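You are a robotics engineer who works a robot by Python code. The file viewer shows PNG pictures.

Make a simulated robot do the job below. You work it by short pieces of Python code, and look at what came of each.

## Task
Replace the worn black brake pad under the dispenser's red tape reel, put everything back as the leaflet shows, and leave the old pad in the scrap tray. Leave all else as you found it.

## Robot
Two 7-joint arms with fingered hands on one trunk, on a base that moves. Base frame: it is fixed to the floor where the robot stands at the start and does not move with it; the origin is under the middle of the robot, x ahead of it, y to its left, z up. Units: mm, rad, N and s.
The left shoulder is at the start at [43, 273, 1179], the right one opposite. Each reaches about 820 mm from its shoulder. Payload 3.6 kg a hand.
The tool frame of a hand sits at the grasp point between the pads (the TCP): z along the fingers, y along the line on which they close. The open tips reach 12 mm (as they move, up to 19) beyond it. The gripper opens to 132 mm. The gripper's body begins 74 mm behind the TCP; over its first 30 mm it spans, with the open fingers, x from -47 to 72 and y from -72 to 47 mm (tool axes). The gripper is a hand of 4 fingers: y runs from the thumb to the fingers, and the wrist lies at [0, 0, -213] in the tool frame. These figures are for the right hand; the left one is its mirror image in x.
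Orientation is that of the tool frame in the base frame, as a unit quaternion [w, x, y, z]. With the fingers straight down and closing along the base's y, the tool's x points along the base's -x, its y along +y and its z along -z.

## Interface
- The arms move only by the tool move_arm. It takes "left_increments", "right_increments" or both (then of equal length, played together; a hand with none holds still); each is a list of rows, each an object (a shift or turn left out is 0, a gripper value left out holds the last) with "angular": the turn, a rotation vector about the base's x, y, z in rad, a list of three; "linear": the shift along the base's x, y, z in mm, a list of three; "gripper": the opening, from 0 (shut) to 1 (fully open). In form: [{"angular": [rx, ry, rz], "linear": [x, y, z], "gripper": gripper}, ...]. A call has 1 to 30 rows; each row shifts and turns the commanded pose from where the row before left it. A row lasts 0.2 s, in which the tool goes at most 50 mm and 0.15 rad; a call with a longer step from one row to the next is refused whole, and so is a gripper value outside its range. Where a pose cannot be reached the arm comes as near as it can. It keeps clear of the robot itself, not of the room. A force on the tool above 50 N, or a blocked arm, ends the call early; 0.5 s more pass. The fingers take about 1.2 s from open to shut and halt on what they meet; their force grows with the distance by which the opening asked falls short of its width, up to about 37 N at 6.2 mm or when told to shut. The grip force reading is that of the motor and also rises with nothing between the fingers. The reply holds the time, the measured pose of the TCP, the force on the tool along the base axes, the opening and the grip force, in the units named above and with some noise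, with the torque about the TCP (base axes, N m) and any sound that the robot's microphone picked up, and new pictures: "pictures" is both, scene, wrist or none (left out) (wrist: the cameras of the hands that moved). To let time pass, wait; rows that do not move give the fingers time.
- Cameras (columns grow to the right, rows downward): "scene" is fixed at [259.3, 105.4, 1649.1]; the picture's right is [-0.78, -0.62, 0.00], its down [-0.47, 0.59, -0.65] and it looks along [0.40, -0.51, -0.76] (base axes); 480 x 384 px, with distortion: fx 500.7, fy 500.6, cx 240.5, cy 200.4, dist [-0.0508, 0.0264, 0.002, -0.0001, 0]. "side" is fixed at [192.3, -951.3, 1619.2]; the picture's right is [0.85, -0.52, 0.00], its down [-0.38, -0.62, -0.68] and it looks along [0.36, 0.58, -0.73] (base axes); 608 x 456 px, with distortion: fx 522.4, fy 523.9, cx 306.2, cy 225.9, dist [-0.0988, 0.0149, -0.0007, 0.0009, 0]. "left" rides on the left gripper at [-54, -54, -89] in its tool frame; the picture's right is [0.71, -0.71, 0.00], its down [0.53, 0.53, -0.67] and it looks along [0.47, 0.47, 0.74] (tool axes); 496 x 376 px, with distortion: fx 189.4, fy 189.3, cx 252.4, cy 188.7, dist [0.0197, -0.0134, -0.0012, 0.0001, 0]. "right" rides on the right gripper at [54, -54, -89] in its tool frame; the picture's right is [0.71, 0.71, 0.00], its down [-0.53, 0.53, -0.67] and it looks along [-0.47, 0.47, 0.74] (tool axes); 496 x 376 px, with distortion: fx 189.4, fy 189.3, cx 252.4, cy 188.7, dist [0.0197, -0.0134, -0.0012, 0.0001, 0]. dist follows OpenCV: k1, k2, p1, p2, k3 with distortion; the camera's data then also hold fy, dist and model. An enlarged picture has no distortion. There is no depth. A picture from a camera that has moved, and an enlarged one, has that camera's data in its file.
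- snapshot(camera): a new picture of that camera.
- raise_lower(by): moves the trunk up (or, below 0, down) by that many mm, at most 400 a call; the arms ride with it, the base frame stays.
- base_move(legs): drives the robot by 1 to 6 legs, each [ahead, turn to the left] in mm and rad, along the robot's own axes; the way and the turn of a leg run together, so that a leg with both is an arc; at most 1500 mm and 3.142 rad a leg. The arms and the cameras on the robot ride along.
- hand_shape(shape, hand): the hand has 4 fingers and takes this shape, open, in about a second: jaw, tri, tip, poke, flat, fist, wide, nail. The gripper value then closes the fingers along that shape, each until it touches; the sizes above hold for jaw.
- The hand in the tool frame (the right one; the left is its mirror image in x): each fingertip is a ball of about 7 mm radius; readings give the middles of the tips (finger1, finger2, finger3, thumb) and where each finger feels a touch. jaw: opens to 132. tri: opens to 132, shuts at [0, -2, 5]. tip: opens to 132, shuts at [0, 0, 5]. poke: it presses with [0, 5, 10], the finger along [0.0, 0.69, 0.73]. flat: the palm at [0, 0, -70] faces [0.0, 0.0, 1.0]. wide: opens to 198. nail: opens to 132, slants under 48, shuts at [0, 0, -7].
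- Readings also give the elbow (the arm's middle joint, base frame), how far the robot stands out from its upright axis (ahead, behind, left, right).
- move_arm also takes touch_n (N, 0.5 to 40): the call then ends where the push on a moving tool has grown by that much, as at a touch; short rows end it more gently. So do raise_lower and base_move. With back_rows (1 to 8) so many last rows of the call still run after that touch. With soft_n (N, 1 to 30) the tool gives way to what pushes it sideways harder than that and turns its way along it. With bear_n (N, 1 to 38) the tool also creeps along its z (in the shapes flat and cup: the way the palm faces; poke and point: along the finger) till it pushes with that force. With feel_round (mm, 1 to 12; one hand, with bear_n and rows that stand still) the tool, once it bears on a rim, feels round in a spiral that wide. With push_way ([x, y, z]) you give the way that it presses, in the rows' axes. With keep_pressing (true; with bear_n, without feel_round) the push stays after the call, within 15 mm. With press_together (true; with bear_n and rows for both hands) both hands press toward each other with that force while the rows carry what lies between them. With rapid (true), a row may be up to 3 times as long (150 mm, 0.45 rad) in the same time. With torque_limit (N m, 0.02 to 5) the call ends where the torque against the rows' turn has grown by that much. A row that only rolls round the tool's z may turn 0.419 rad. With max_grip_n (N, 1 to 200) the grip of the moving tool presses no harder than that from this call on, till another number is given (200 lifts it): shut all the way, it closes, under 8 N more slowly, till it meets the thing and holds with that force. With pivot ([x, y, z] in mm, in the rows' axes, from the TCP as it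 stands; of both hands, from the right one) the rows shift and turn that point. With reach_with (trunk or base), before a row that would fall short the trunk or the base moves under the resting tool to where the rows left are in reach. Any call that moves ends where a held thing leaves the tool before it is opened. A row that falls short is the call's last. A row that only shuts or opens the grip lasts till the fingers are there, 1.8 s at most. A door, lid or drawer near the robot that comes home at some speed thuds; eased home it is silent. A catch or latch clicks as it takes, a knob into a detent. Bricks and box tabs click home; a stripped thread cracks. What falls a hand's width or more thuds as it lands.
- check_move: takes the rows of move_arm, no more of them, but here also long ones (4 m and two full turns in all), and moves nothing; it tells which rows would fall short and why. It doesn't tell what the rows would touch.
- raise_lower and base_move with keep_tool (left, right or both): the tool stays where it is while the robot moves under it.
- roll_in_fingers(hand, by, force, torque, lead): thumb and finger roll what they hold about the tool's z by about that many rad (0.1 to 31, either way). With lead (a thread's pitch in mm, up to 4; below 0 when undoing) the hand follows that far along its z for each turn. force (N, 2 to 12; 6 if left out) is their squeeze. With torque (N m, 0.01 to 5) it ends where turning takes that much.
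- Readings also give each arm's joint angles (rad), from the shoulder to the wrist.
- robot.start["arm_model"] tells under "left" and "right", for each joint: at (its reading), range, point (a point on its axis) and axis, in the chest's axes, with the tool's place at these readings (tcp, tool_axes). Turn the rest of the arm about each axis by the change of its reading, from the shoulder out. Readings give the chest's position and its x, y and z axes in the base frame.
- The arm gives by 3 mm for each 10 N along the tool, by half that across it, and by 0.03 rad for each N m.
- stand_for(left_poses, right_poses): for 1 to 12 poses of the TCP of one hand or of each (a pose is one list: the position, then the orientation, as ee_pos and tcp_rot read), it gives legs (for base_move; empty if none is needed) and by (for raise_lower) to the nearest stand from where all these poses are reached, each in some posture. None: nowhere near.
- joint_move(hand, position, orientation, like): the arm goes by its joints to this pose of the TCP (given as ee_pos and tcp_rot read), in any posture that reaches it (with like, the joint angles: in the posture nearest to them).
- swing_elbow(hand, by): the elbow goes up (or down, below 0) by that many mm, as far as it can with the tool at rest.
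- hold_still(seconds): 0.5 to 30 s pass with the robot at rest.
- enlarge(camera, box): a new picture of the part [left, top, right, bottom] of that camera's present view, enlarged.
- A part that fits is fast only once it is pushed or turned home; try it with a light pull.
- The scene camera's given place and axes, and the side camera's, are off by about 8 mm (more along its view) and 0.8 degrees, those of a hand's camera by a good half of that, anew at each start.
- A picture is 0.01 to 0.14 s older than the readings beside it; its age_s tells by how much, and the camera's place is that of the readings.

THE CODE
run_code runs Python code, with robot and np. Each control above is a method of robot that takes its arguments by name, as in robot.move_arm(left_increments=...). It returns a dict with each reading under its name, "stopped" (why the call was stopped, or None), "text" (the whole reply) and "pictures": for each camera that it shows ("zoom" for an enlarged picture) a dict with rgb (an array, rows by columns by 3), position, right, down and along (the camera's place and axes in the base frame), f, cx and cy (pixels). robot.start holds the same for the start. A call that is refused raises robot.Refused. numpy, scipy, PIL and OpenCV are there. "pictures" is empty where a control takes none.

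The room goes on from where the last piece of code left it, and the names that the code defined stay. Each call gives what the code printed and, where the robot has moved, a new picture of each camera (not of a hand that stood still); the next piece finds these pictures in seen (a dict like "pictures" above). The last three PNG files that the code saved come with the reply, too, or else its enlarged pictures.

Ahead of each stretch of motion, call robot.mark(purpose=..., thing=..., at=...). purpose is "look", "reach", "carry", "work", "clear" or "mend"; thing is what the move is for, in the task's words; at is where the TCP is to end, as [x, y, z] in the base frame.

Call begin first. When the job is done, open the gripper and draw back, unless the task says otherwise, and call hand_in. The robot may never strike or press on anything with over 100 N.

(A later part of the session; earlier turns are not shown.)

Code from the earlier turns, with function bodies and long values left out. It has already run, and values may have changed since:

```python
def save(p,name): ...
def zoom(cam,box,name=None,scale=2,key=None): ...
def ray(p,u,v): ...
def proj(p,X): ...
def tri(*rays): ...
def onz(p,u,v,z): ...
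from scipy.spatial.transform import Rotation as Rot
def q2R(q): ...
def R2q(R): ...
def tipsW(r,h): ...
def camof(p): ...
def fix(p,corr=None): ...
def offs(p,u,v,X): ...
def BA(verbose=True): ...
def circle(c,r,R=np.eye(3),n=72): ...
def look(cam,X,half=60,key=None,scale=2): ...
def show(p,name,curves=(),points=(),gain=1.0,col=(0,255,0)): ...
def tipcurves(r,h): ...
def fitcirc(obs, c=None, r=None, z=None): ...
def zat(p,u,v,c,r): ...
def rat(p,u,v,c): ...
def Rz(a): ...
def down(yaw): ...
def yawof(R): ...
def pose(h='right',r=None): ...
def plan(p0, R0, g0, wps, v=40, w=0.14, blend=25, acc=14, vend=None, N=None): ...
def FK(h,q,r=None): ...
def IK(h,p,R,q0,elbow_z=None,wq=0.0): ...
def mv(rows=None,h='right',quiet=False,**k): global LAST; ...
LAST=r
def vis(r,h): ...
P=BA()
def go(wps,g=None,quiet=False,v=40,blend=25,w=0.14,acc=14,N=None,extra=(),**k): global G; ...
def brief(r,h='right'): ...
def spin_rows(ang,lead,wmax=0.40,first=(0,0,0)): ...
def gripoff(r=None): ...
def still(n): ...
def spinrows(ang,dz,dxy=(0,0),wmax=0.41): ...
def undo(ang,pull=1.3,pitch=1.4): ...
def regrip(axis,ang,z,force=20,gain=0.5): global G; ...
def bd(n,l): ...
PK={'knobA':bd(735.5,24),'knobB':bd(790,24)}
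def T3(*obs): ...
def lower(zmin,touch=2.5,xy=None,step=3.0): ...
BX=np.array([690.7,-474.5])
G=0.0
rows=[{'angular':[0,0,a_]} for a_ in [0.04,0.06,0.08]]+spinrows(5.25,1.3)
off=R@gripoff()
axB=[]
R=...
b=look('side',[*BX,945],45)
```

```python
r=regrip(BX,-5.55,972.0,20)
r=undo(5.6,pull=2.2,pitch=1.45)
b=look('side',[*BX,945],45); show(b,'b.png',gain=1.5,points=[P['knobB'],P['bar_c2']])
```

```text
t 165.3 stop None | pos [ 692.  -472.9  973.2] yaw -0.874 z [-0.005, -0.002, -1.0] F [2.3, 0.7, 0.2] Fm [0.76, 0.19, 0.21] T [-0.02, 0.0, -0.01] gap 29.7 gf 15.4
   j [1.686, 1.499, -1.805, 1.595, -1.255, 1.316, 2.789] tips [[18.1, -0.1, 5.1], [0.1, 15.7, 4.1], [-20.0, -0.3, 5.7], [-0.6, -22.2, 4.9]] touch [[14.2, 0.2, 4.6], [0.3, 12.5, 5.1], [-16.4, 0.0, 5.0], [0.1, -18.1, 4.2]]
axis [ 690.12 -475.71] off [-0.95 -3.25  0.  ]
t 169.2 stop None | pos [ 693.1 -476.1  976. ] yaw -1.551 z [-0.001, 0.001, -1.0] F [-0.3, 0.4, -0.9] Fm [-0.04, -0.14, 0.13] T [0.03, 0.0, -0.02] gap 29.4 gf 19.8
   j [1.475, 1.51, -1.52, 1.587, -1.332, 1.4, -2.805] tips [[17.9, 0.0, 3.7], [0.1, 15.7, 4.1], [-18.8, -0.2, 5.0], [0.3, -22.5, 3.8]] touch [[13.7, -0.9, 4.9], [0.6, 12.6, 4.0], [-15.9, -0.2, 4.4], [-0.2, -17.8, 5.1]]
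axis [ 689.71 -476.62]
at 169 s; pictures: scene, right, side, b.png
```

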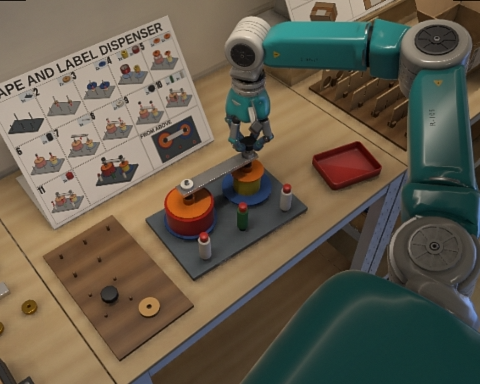

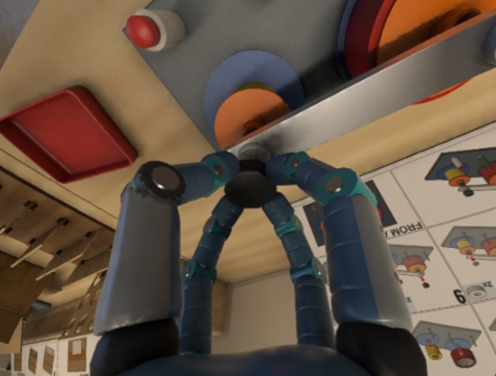

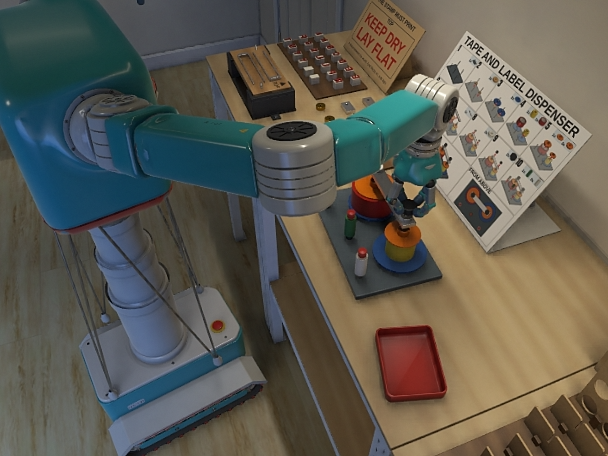

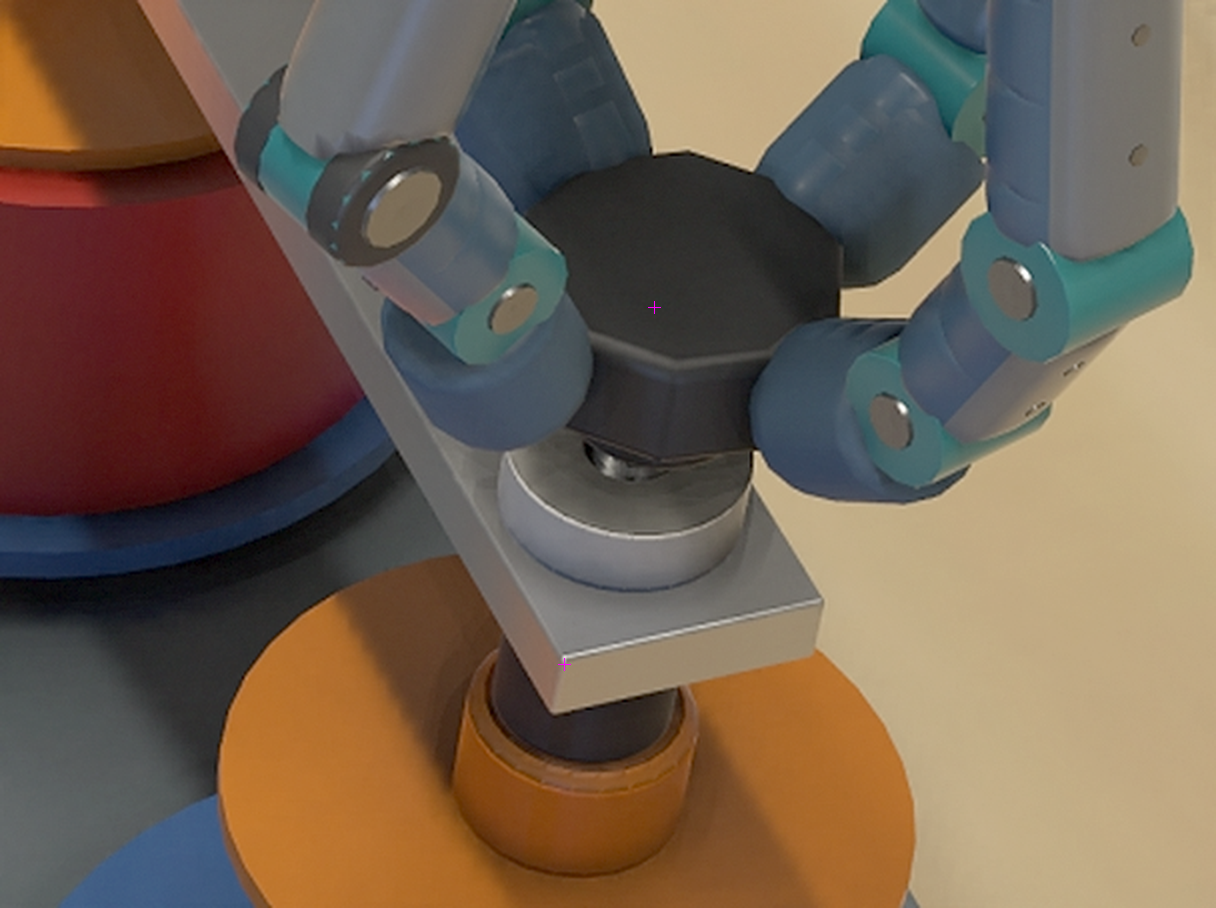

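```python
CMD=None
def mv(rows=None,h='right',quiet=False,**k):
    global LAST,CMD
    r=robot.move_arm(**{h+'_increments':rows},**k); LAST=r
    if h=='right':
        if r['stopped'] or CMD is None or any(x in k for x in ['bear_n','soft_n']): CMD=list(pose())
        else:
            p,R=CMD; piv=R.T@np.array(k.get('pivot',[0,0,0]),float)
            for row in rows:
                c=p+R@piv+np.array(row.get('linear',[0,0,0])); R=Rot.from_rotvec(row.get('angular',[0,0,0])).as_matrix()@R; p=c-R@piv
            CMD=[p,R]
    if not quiet: brief(r,h)
    return r
_brief=brief
def brief(r,h='right'):
    p,R=pose(h,r)
    print('t',r['clock'],'| pos',p,'err',p-CMD[0] if CMD else None,'yaw %.3f'%yawof(R),'z',np.round(R[:,2],3).tolist(),'F',r[h+'_force'],'Fm',r.get(h+'_mean force'),'T',r[h+'_torque'],'gap',r[h+'_finger_gap'],'gf',r[h+'_grip_force'])
    print('   j',r[h+'_joint angles'],'tips',r[h+'_fingertips'],'touch',r.get(h+'_touch'))
    base=set(robot.start.keys())|{'left_mean force','right_mean force','right_touch',"right joints allow a turn about the tool's z of"}
    if r['stopped']: print('   STOP',r['stopped'])
    ex={k:v for k,v in r.items() if k not in base and not k.startswith('stopped')}
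    if ex: print('   extra',ex)
    for ln in r['text'].split('\n'):
        if ln.split(':')[0] not in r and ln.strip(): print('   >',ln)
def go(wps,quiet=False,v=40,blend=25,w=0.145,acc=14,N=None,extra=(),frm=None,**k):
    global G
    p,R=frm or CMD
    rows=plan(p,R,G,wps,v=v,blend=blend,w=w,acc=acc,N=N)+list(extra)
    for wp in wps:
        if len(wp)>2 and wp[2] is not None: G=wp[2]
    for row in extra:
        if 'gripper' in row: G=row['gripper']
    r=None
    while rows:
        r=mv(rows[:30],quiet=True,**k); rows=rows[30:]
        if r['stopped']: break
    if not quiet: brief(r)
    return r
def lower(zmin,touch=2.5,dxy=None,step=3.0,**k):
    p,R=pose(); d=p[2]-zmin; n=min(30,max(1,int(np.ceil(d/step))))
    rows=[{'linear':[0,0,-d/n]} for _ in range(n)]
    if dxy is not None:
        m=min(n,2)
        for i in range(m): rows[i]['linear'][0]=float(dxy[0]/m); rows[i]['linear'][1]=float(dxy[1]/m)
    return mv(rows,touch_n=touch,**k)
robot.mark(purpose='carry',thing='second black knob, to the parts board',at=[*map(float,PK['knobB']),848])
r=mv([{'linear':[0,0,d]} for d in [3,5]],touch_n=6); assert not r['stopped']
p,R=pose(); y0=yawof(R); off=down(2.953)@gripoff(); t=bd(792,24)-off[:2]
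r=go([([p[0],p[1],1008],down(y0-0.05)),([t[0]-10,t[1]-25,1005],down(y0-1.35)),([*t,864],down(2.953))],blend=[15,70])
r=lower(842)
```

```text
t 170.0 | pos [ 692.4 -475.4  984.9] err [0. 0. 0.] yaw -1.554 z [-0.001, 0.001, -1.0] F [1.0, -0.2, -0.9] Fm None T [0.01, 0.0, -0.03] gap 29.4 gf 20.3
   j [1.487, 1.515, -1.511, 1.588, -1.326, 1.421, -2.801] tips [[17.9, 0.0, 3.7], [0.1, 15.7, 4.1], [-18.8, -0.2, 5.0], [0.3, -22.5, 3.8]] touch [[13.6, -1.2, 5.2], [0.5, 11.9, 4.5], [-16.4, -0.4, 4.6], [0.4, -18.4, 5.2]]
t 173.8 | pos [ 780.2 -128.2  862.8] err [-2.14 -0.33 -1.2 ] yaw 2.951 z [0.004, 0.002, -1.0] F [0.2, 0.3, 0.1] Fm None T [-0.02, 0.0, 0.0] gap 29.3 gf 20.1
   j [1.569, 0.553, -1.658, 1.178, -1.377, 1.23, -0.483] tips [[17.9, 0.0, 3.7], [-0.4, 16.0, 5.0], [-18.8, -0.2, 5.0], [0.3, -22.5, 3.8]] touch [[14.3, -0.7, 5.1], [0.1, 11.9, 4.7], [-15.4, 0.0, 4.7], [0.0, -18.3, 4.6]]
t 175.6 | pos [ 782.2 -127.7  847.8] err [0. 0. 0.] yaw 2.951 z [0.004, 0.002, -1.0] F [0.1, 0.4, 2.1] Fm None T [0.02, 0.02, 0.02] gap 29.3 gf 19.9
   j [1.545, 0.532, -1.663, 1.147, -1.388, 1.213, -0.497] tips [[17.9, 0.0, 3.7], [-0.4, 16.0, 5.0], [-18.8, -0.2, 5.0], [0.3, -22.5, 3.8]] touch [[13.7, -1.6, 4.4], [-0.1, 12.3, 5.8], [-15.3, 1.0, 4.1], [0.3, -17.8, 4.6]]
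   STOP stopped in row 7 (right hand): the force on the tool changed by as much as was asked; the commanded pose now lies on the row's line, as far along as the tool got
at 176 s; pictures: scene, right, side
```

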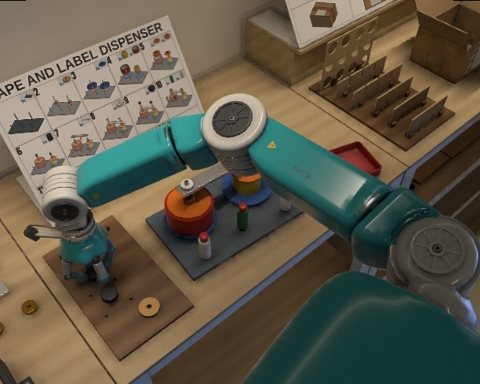

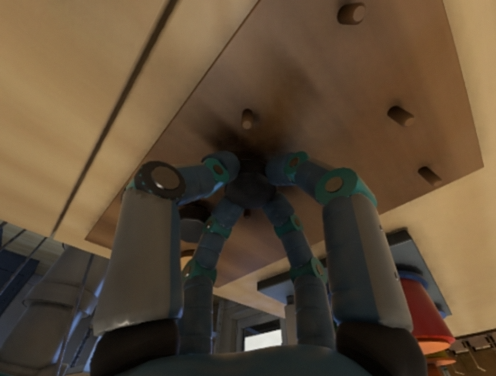

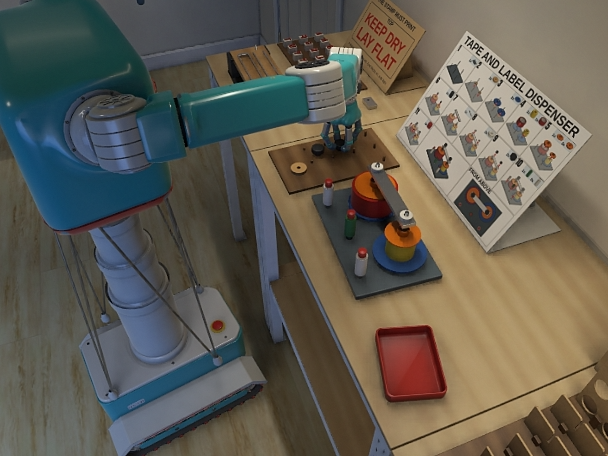

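```python
p,R=pose(); PK['knobB_at']=(p+R@gripoff()); print(PK)
robot.mark(purpose='clear',thing='second black knob on the parts board',at=[float(p[0]),float(p[1]),900])
r=mv([{'gripper':39/132}],quiet=True); G=39/132
YW=1.313
AX=np.array([727.6,-335.6]); BX=np.array([691.0,-474.7])
robot.mark(purpose='reach',thing='steel washer over the red tape reel',at=[*map(float,AX),945])
r=go([([p[0],p[1],885],None),([p[0]-15,p[1]-40,1000],down(2.4)),([*AX,1000],down(YW))],blend=[10,60])
r=robot.hand_shape(shape='nail',hand='right'); LAST=r; G=1.0; brief(r)
```

```text
{'knobA': array([ 727.03, -113.88]), 'knobB': array([ 780.57, -124.07]), 'knobA_at': array([ 723.81, -112.36,  848.5 ]), 'knobB_at': array([ 782.37, -124.42,  847.81])}
t 180.4 | pos [ 726.9 -335.  1001.7] err [-0.7  0.6  1.7] yaw 1.310 z [-0.005, 0.009, -1.0] F [-1.0, -0.6, -0.6] Fm None T [0.0, -0.01, 0.0] gap 40.3 gf 0.1
   j [1.78, 1.232, -1.745, 1.609, -1.218, 1.353, 0.906] tips [[25.9, -0.1, 5.4], [-0.1, 26.1, 5.3], [-26.1, 0.0, 5.1], [-0.1, -25.9, 5.3]] touch None
t 181.3 | pos [ 727.  -334.7 1002.1] err [-0.6  0.9  2.1] yaw 1.313 z [-0.004, 0.005, -1.0] F [0.1, 0.1, 0.2] Fm None T [0.05, 0.0, -0.01] gap 126.5 gf 0.1
   j [1.78, 1.23, -1.744, 1.609, -1.218, 1.353, 0.906] tips [[93.0, -0.4, -6.6], [0.0, 70.7, 5.6], [-93.7, -0.1, -7.0], [0.3, -72.3, 5.9]] touch None
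at 181 s; pictures: scene, right, side
```

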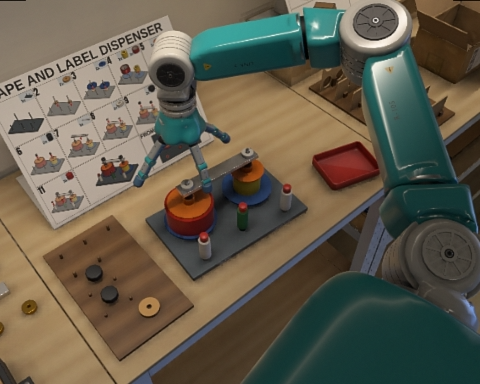

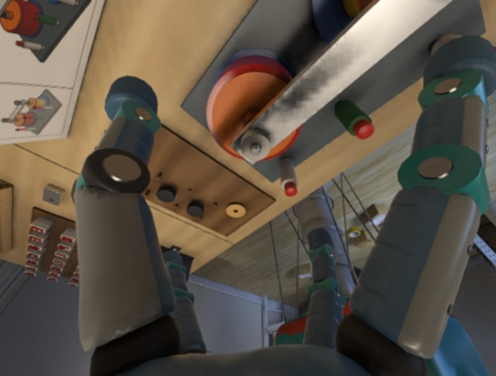

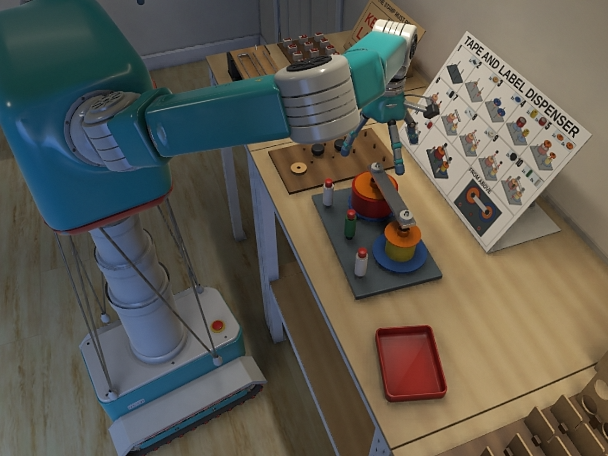

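```python
r=go([([*AX,985],None,34/132),([*AX,970],None,34/132)],v=8,extra=still(2))
p,R=pose(); Tn=tipsW(r,'right')
a=look('scene',[*AX,960],50,'n1'); show(a,'a.png',gain=1.5,points=Tn)
b=look('side',[*AX,960],50,'n1d'); show(b,'b.png',gain=1.5,points=Tn)
w=zoom('right',[180,100,330,230],'c.png')
```

```text
t 183.0 | pos [ 727.9 -336.1  970.8] err [ 0.3 -0.5  0.8] yaw 1.313 z [-0.004, 0.005, -1.0] F [-0.5, 0.0, 0.3] Fm [-0.06, -0.28, -0.28] T [-0.01, -0.01, 0.0] gap 48.6 gf 0.1
   j [1.724, 1.218, -1.756, 1.621, -1.253, 1.292, 0.916] tips [[96.5, -1.0, -9.3], [-0.1, 25.6, -7.6], [-95.1, -0.1, -8.2], [0.0, -30.8, -4.2]] touch None
at 183 s; pictures: scene, right, side, a.png, b.png, c.png
```

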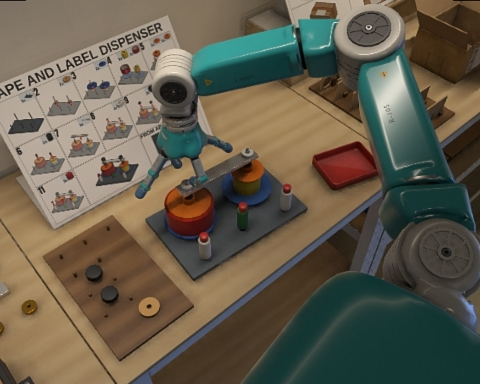

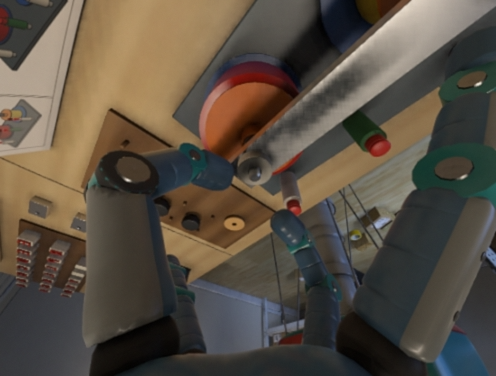

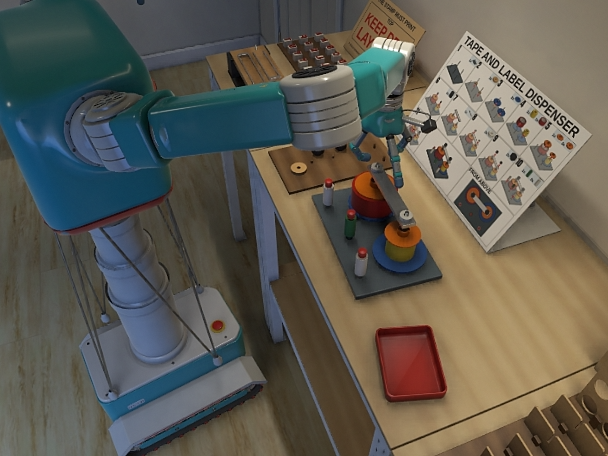

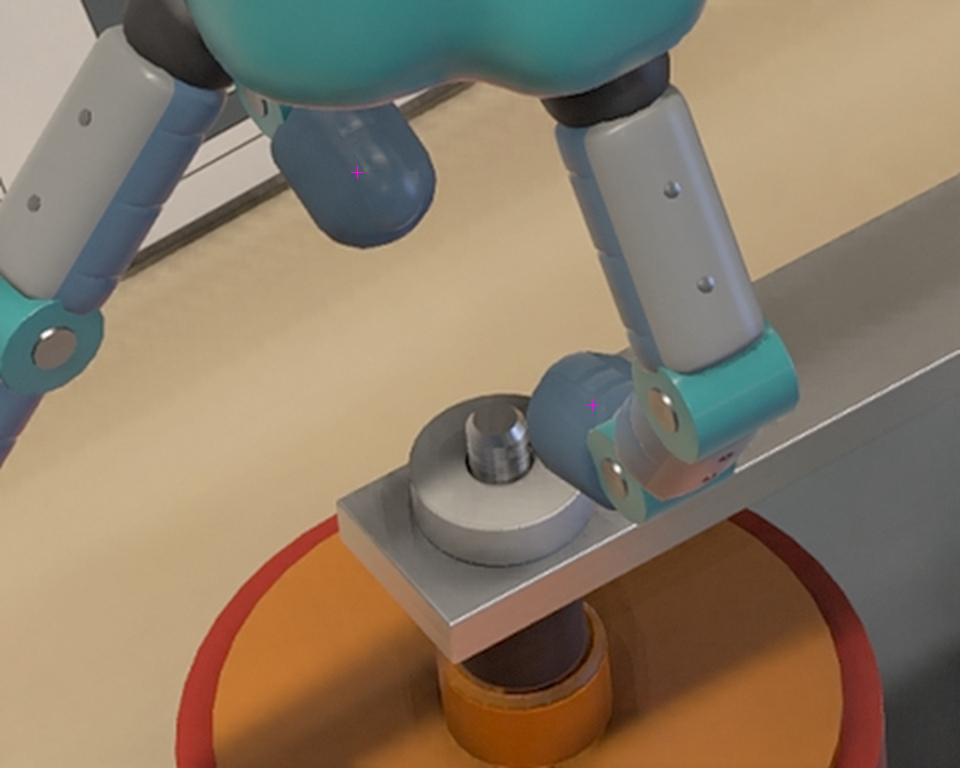

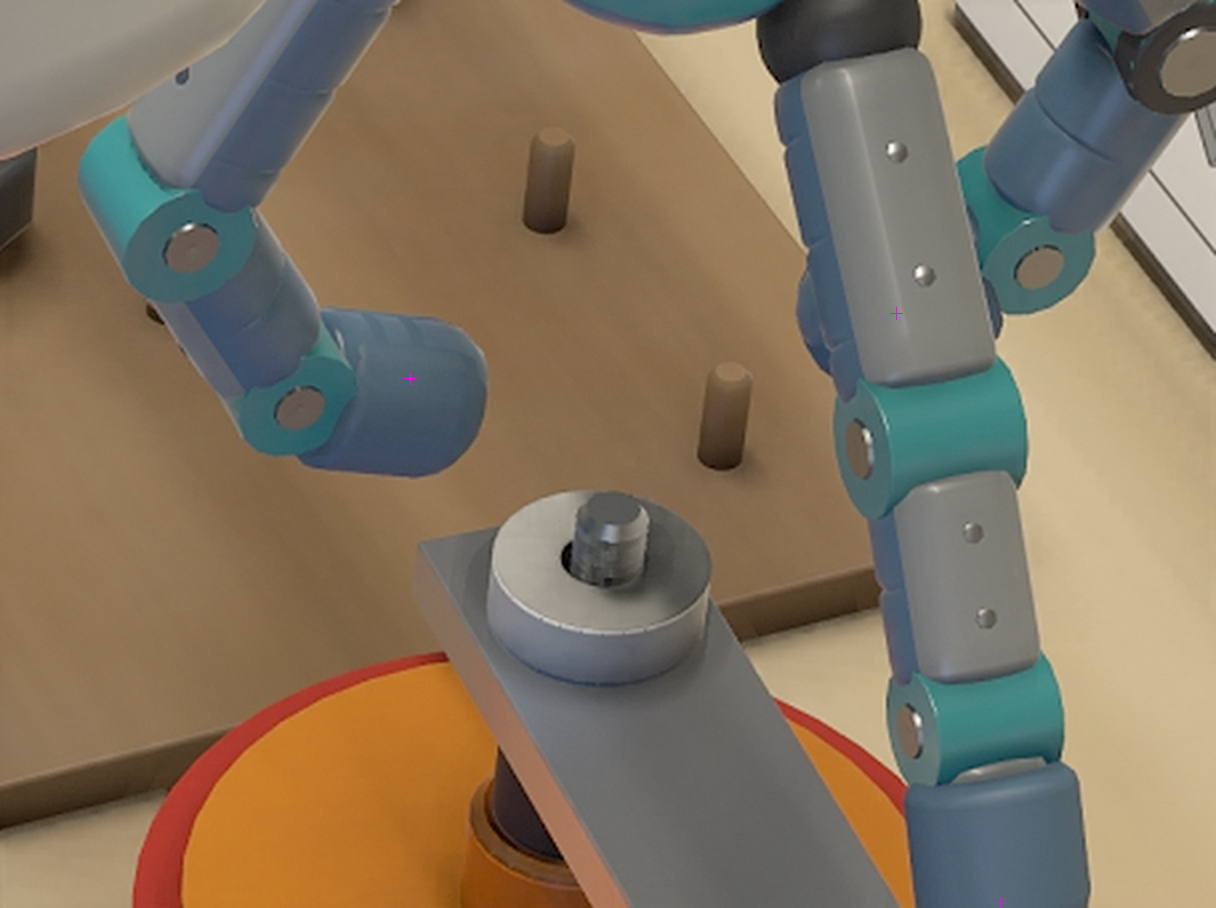

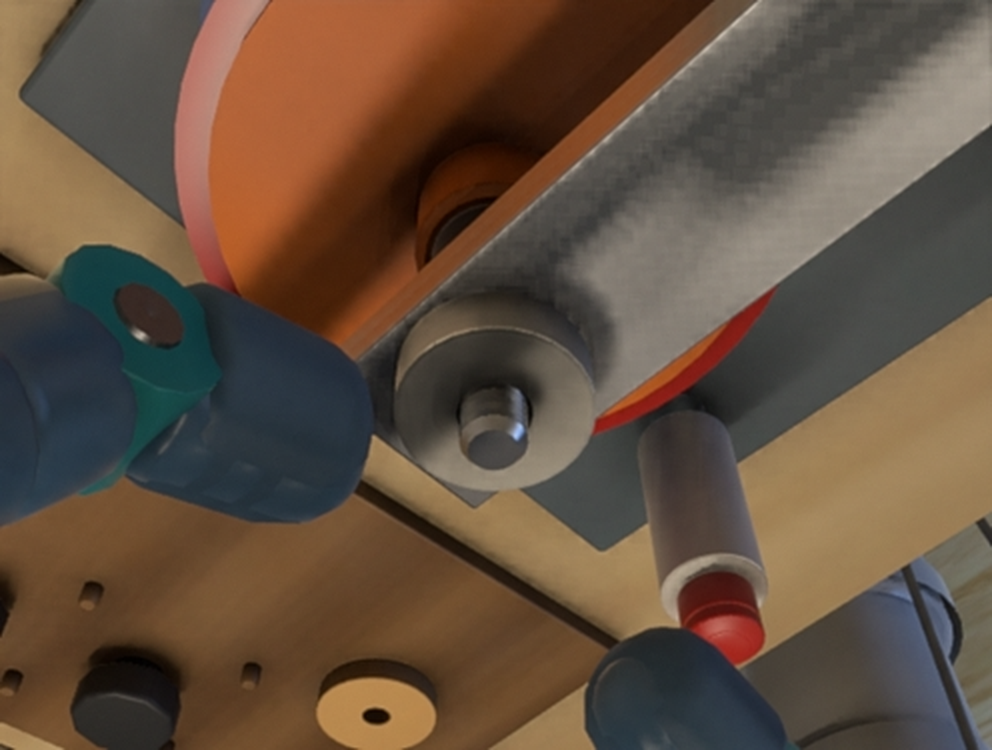

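```python
r=lower(939.4,touch=2.0,step=5,dxy=AX-pose()[0][:2])
Tn=tipsW(r,'right')
a=look('scene',[*AX,945],40,'n2'); show(a,'a.png',gain=1.5,points=Tn)
b=look('side',[*AX,945],40,'n2d'); show(b,'b.png',gain=1.5,points=Tn)
w=zoom('right',[190,140,320,250],'c.png')
```

```text
t 185.0 | pos [ 728.1 -335.   939.2] err [0.8 0.1 0.6] yaw 1.313 z [-0.005, 0.006, -1.0] F [0.8, 0.0, -0.9] Fm None T [-0.01, 0.02, 0.0] gap 34.5 gf 0.0
   j [1.698, 1.194, -1.808, 1.621, -1.271, 1.215, 0.923] tips [[96.1, 0.2, -9.2], [0.5, 24.1, -7.2], [-93.6, 0.3, -8.0], [-0.1, -23.5, -6.6]] touch None
at 185 s; pictures: scene, right, side, a.png, b.png, c.png
```

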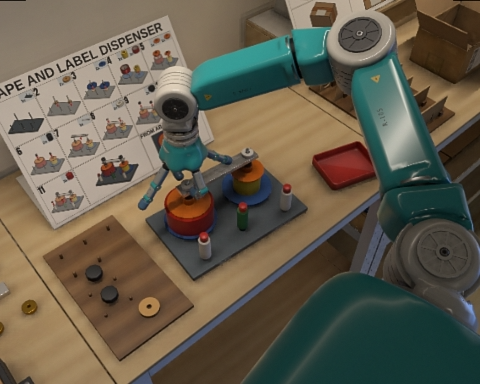

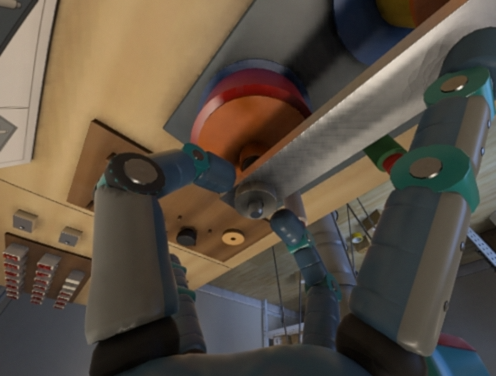

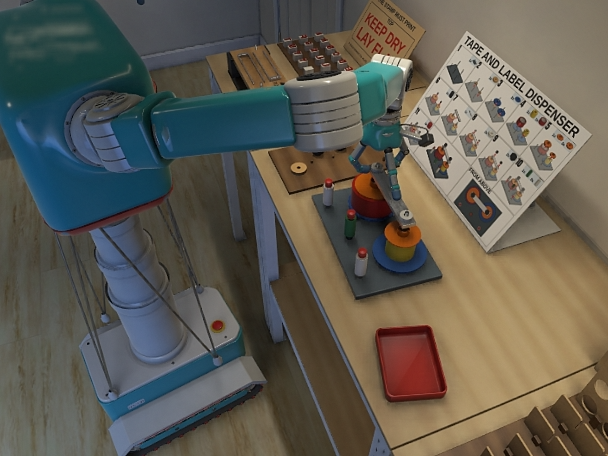

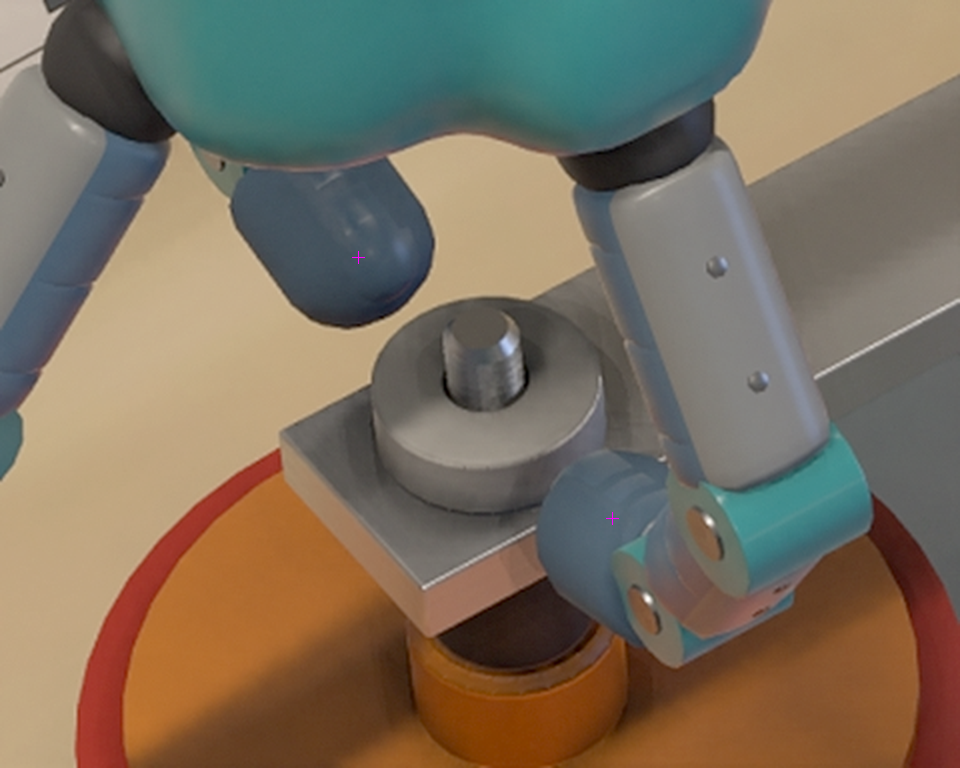

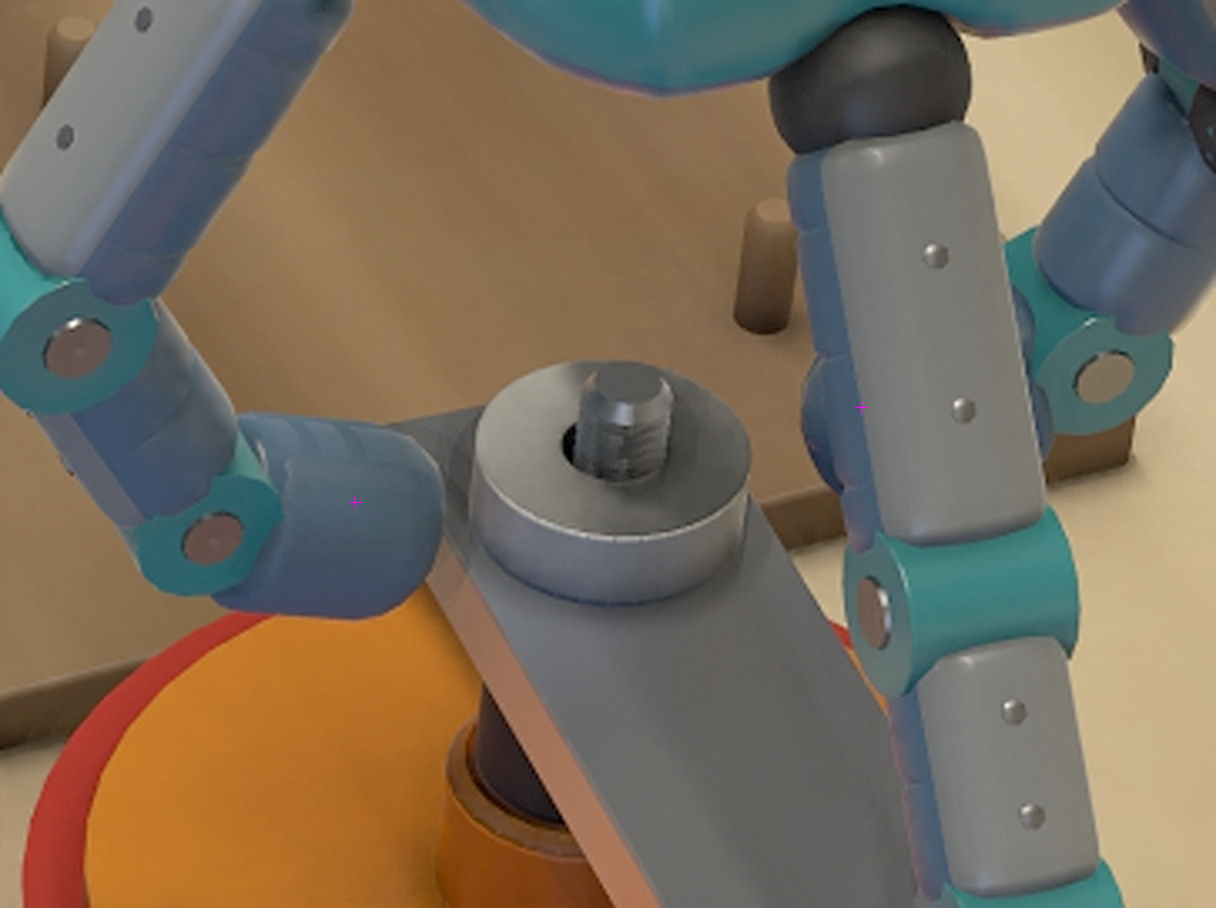

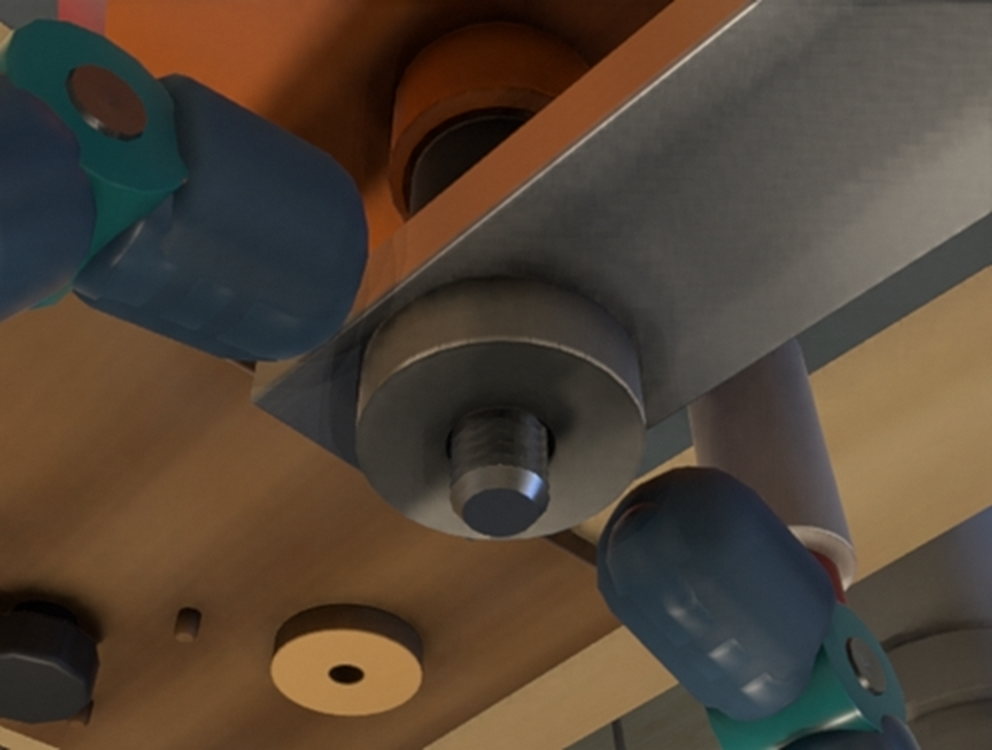

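```python
r=mv([{'linear':[-0.6,-0.3,-1.2]},{'gripper':0.0},{},{}],max_grip_n=5); G=0.0
Tn=tipsW(r,'right')
a=look('scene',[*AX,945],40,'n2'); show(a,'a.png',gain=1.5,points=Tn)
b=look('side',[*AX,945],40,'n2d'); show(b,'b.png',gain=1.5,points=Tn)
w=zoom('right',[190,140,320,250],'c.png')
```

```text
t 187.2 | pos [ 726.9 -335.6  939.9] err [ 0.2 -0.2  2.5] yaw 1.314 z [-0.004, -0.001, -1.0] F [0.7, -0.9, 4.0] Fm [-0.39, -0.2, 0.9] T [-0.33, 0.09, 0.0] gap 21.8 gf 5.0
   j [1.7, 1.19, -1.81, 1.625, -1.278, 1.216, 0.93] tips [[90.8, -0.1, -5.5], [0.8, 17.7, -6.7], [-86.2, -0.4, -0.8], [0.4, -19.0, -5.9]] touch [[91.1, -0.2, -0.2], [1.7, 12.5, -1.3], None, [-0.6, -13.6, -1.3]]
at 187 s; pictures: scene, right, side, a.png, b.png, c.png
```

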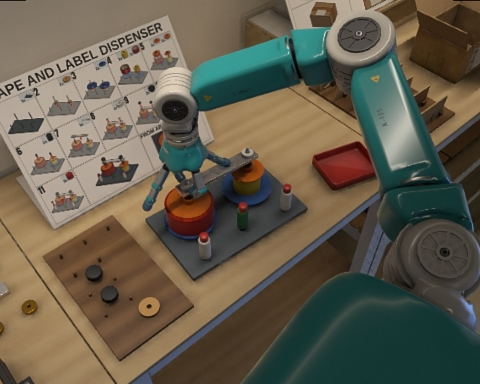

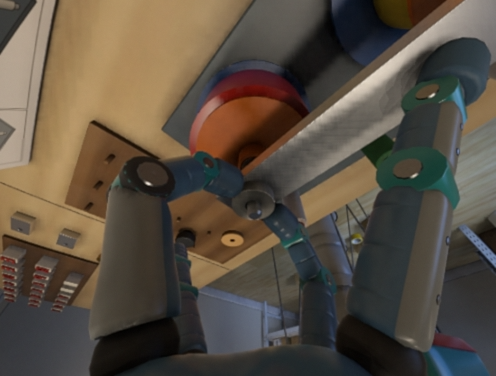

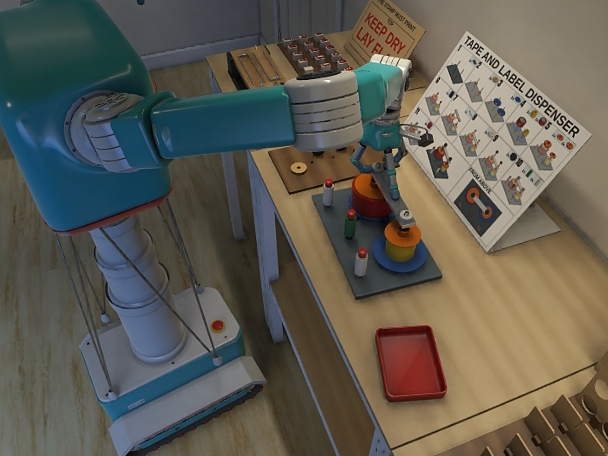

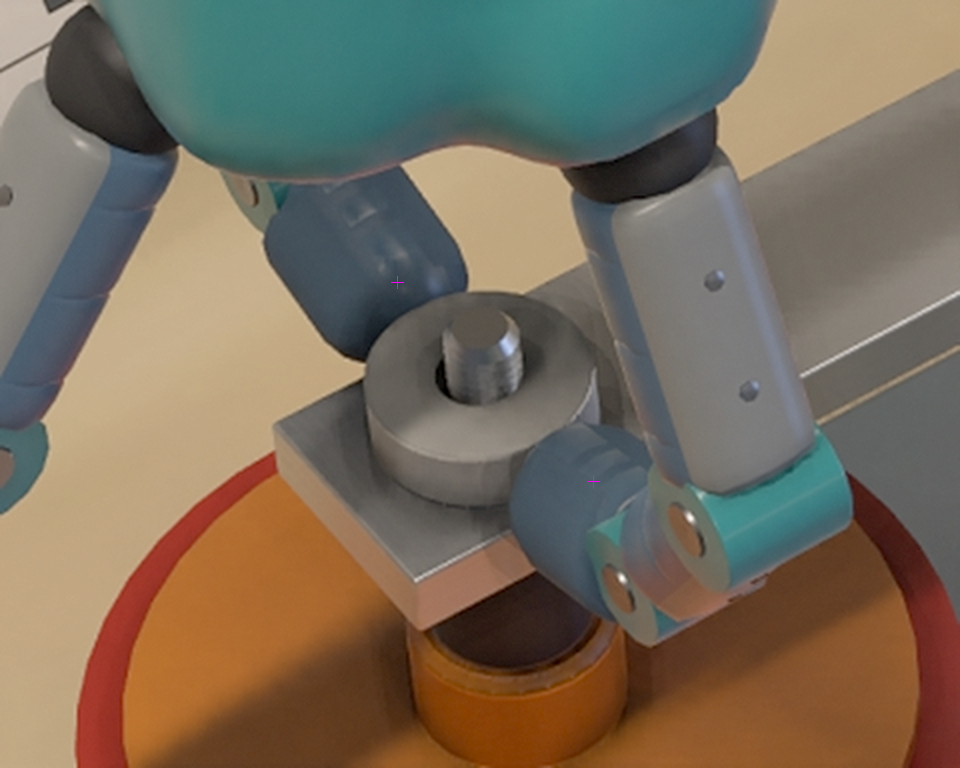

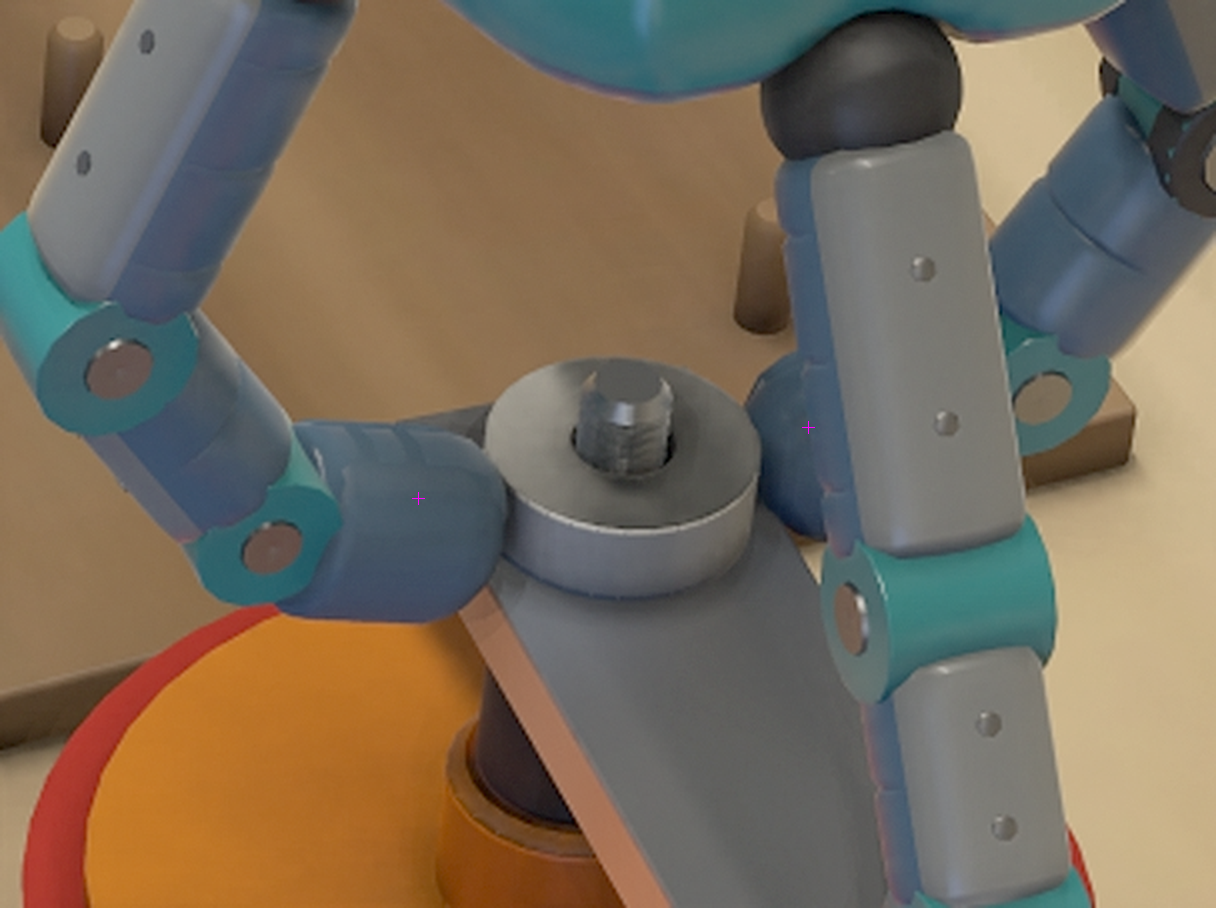

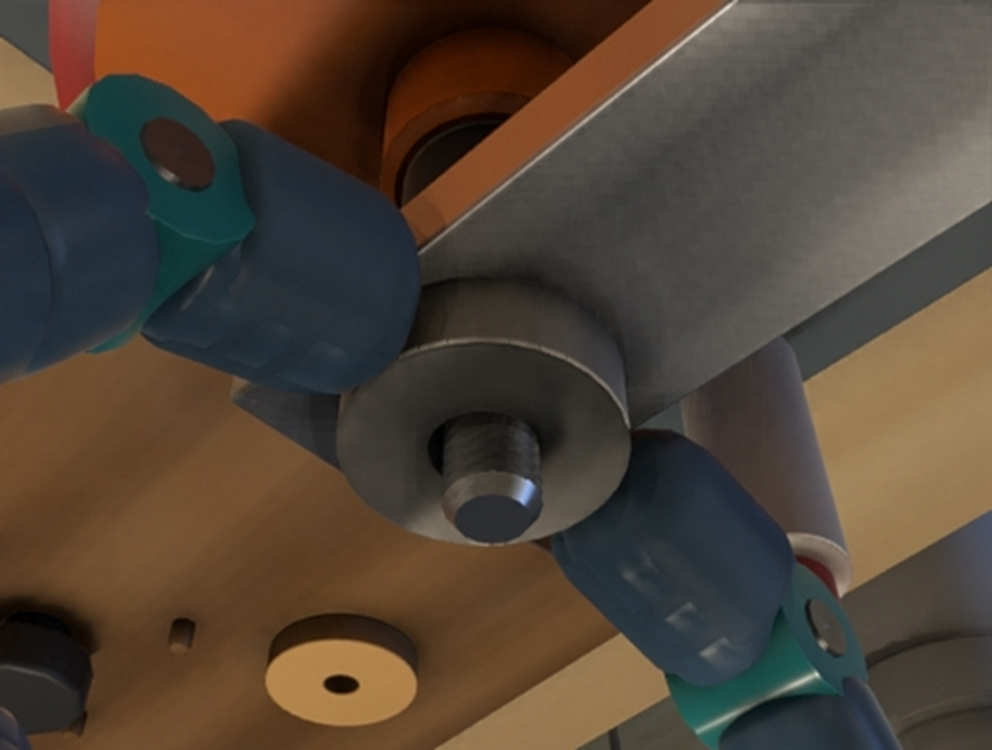

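```python
robot.mark(purpose='carry',thing='steel washer, to the parts board',at=[650,-80,830])
r=mv([{'linear':[0,0,d]} for d in [3,5,6,6,5]]+still(1))
Tn=tipsW(r,'right')
a=look('scene',[*AX,955],40,'n2'); show(a,'a.png',gain=1.5,points=Tn)
b=look('side',[*AX,955],40,'n2d'); show(b,'b.png',gain=1.5,points=Tn)
w=zoom('right',[190,140,320,250],'c.png')
```

```text
t 188.9 | pos [ 727.4 -335.5  961.9] err [ 0.7 -0.1 -0.5] yaw 1.313 z [-0.002, 0.006, -1.0] F [-0.9, 0.3, 0.1] Fm None T [0.0, 0.0, 0.01] gap 20.5 gf 3.0
   j [1.733, 1.213, -1.787, 1.627, -1.25, 1.264, 0.92] tips [[90.4, 0.1, -3.2], [-1.2, 15.8, -7.4], [-85.0, 0.0, -1.8], [-0.2, -16.5, -7.3]] touch [None, [-0.3, 11.6, -6.5], None, [-1.7, -12.5, -7.3]]
at 189 s; pictures: scene, right, side, a.png, b.png, c.png
```

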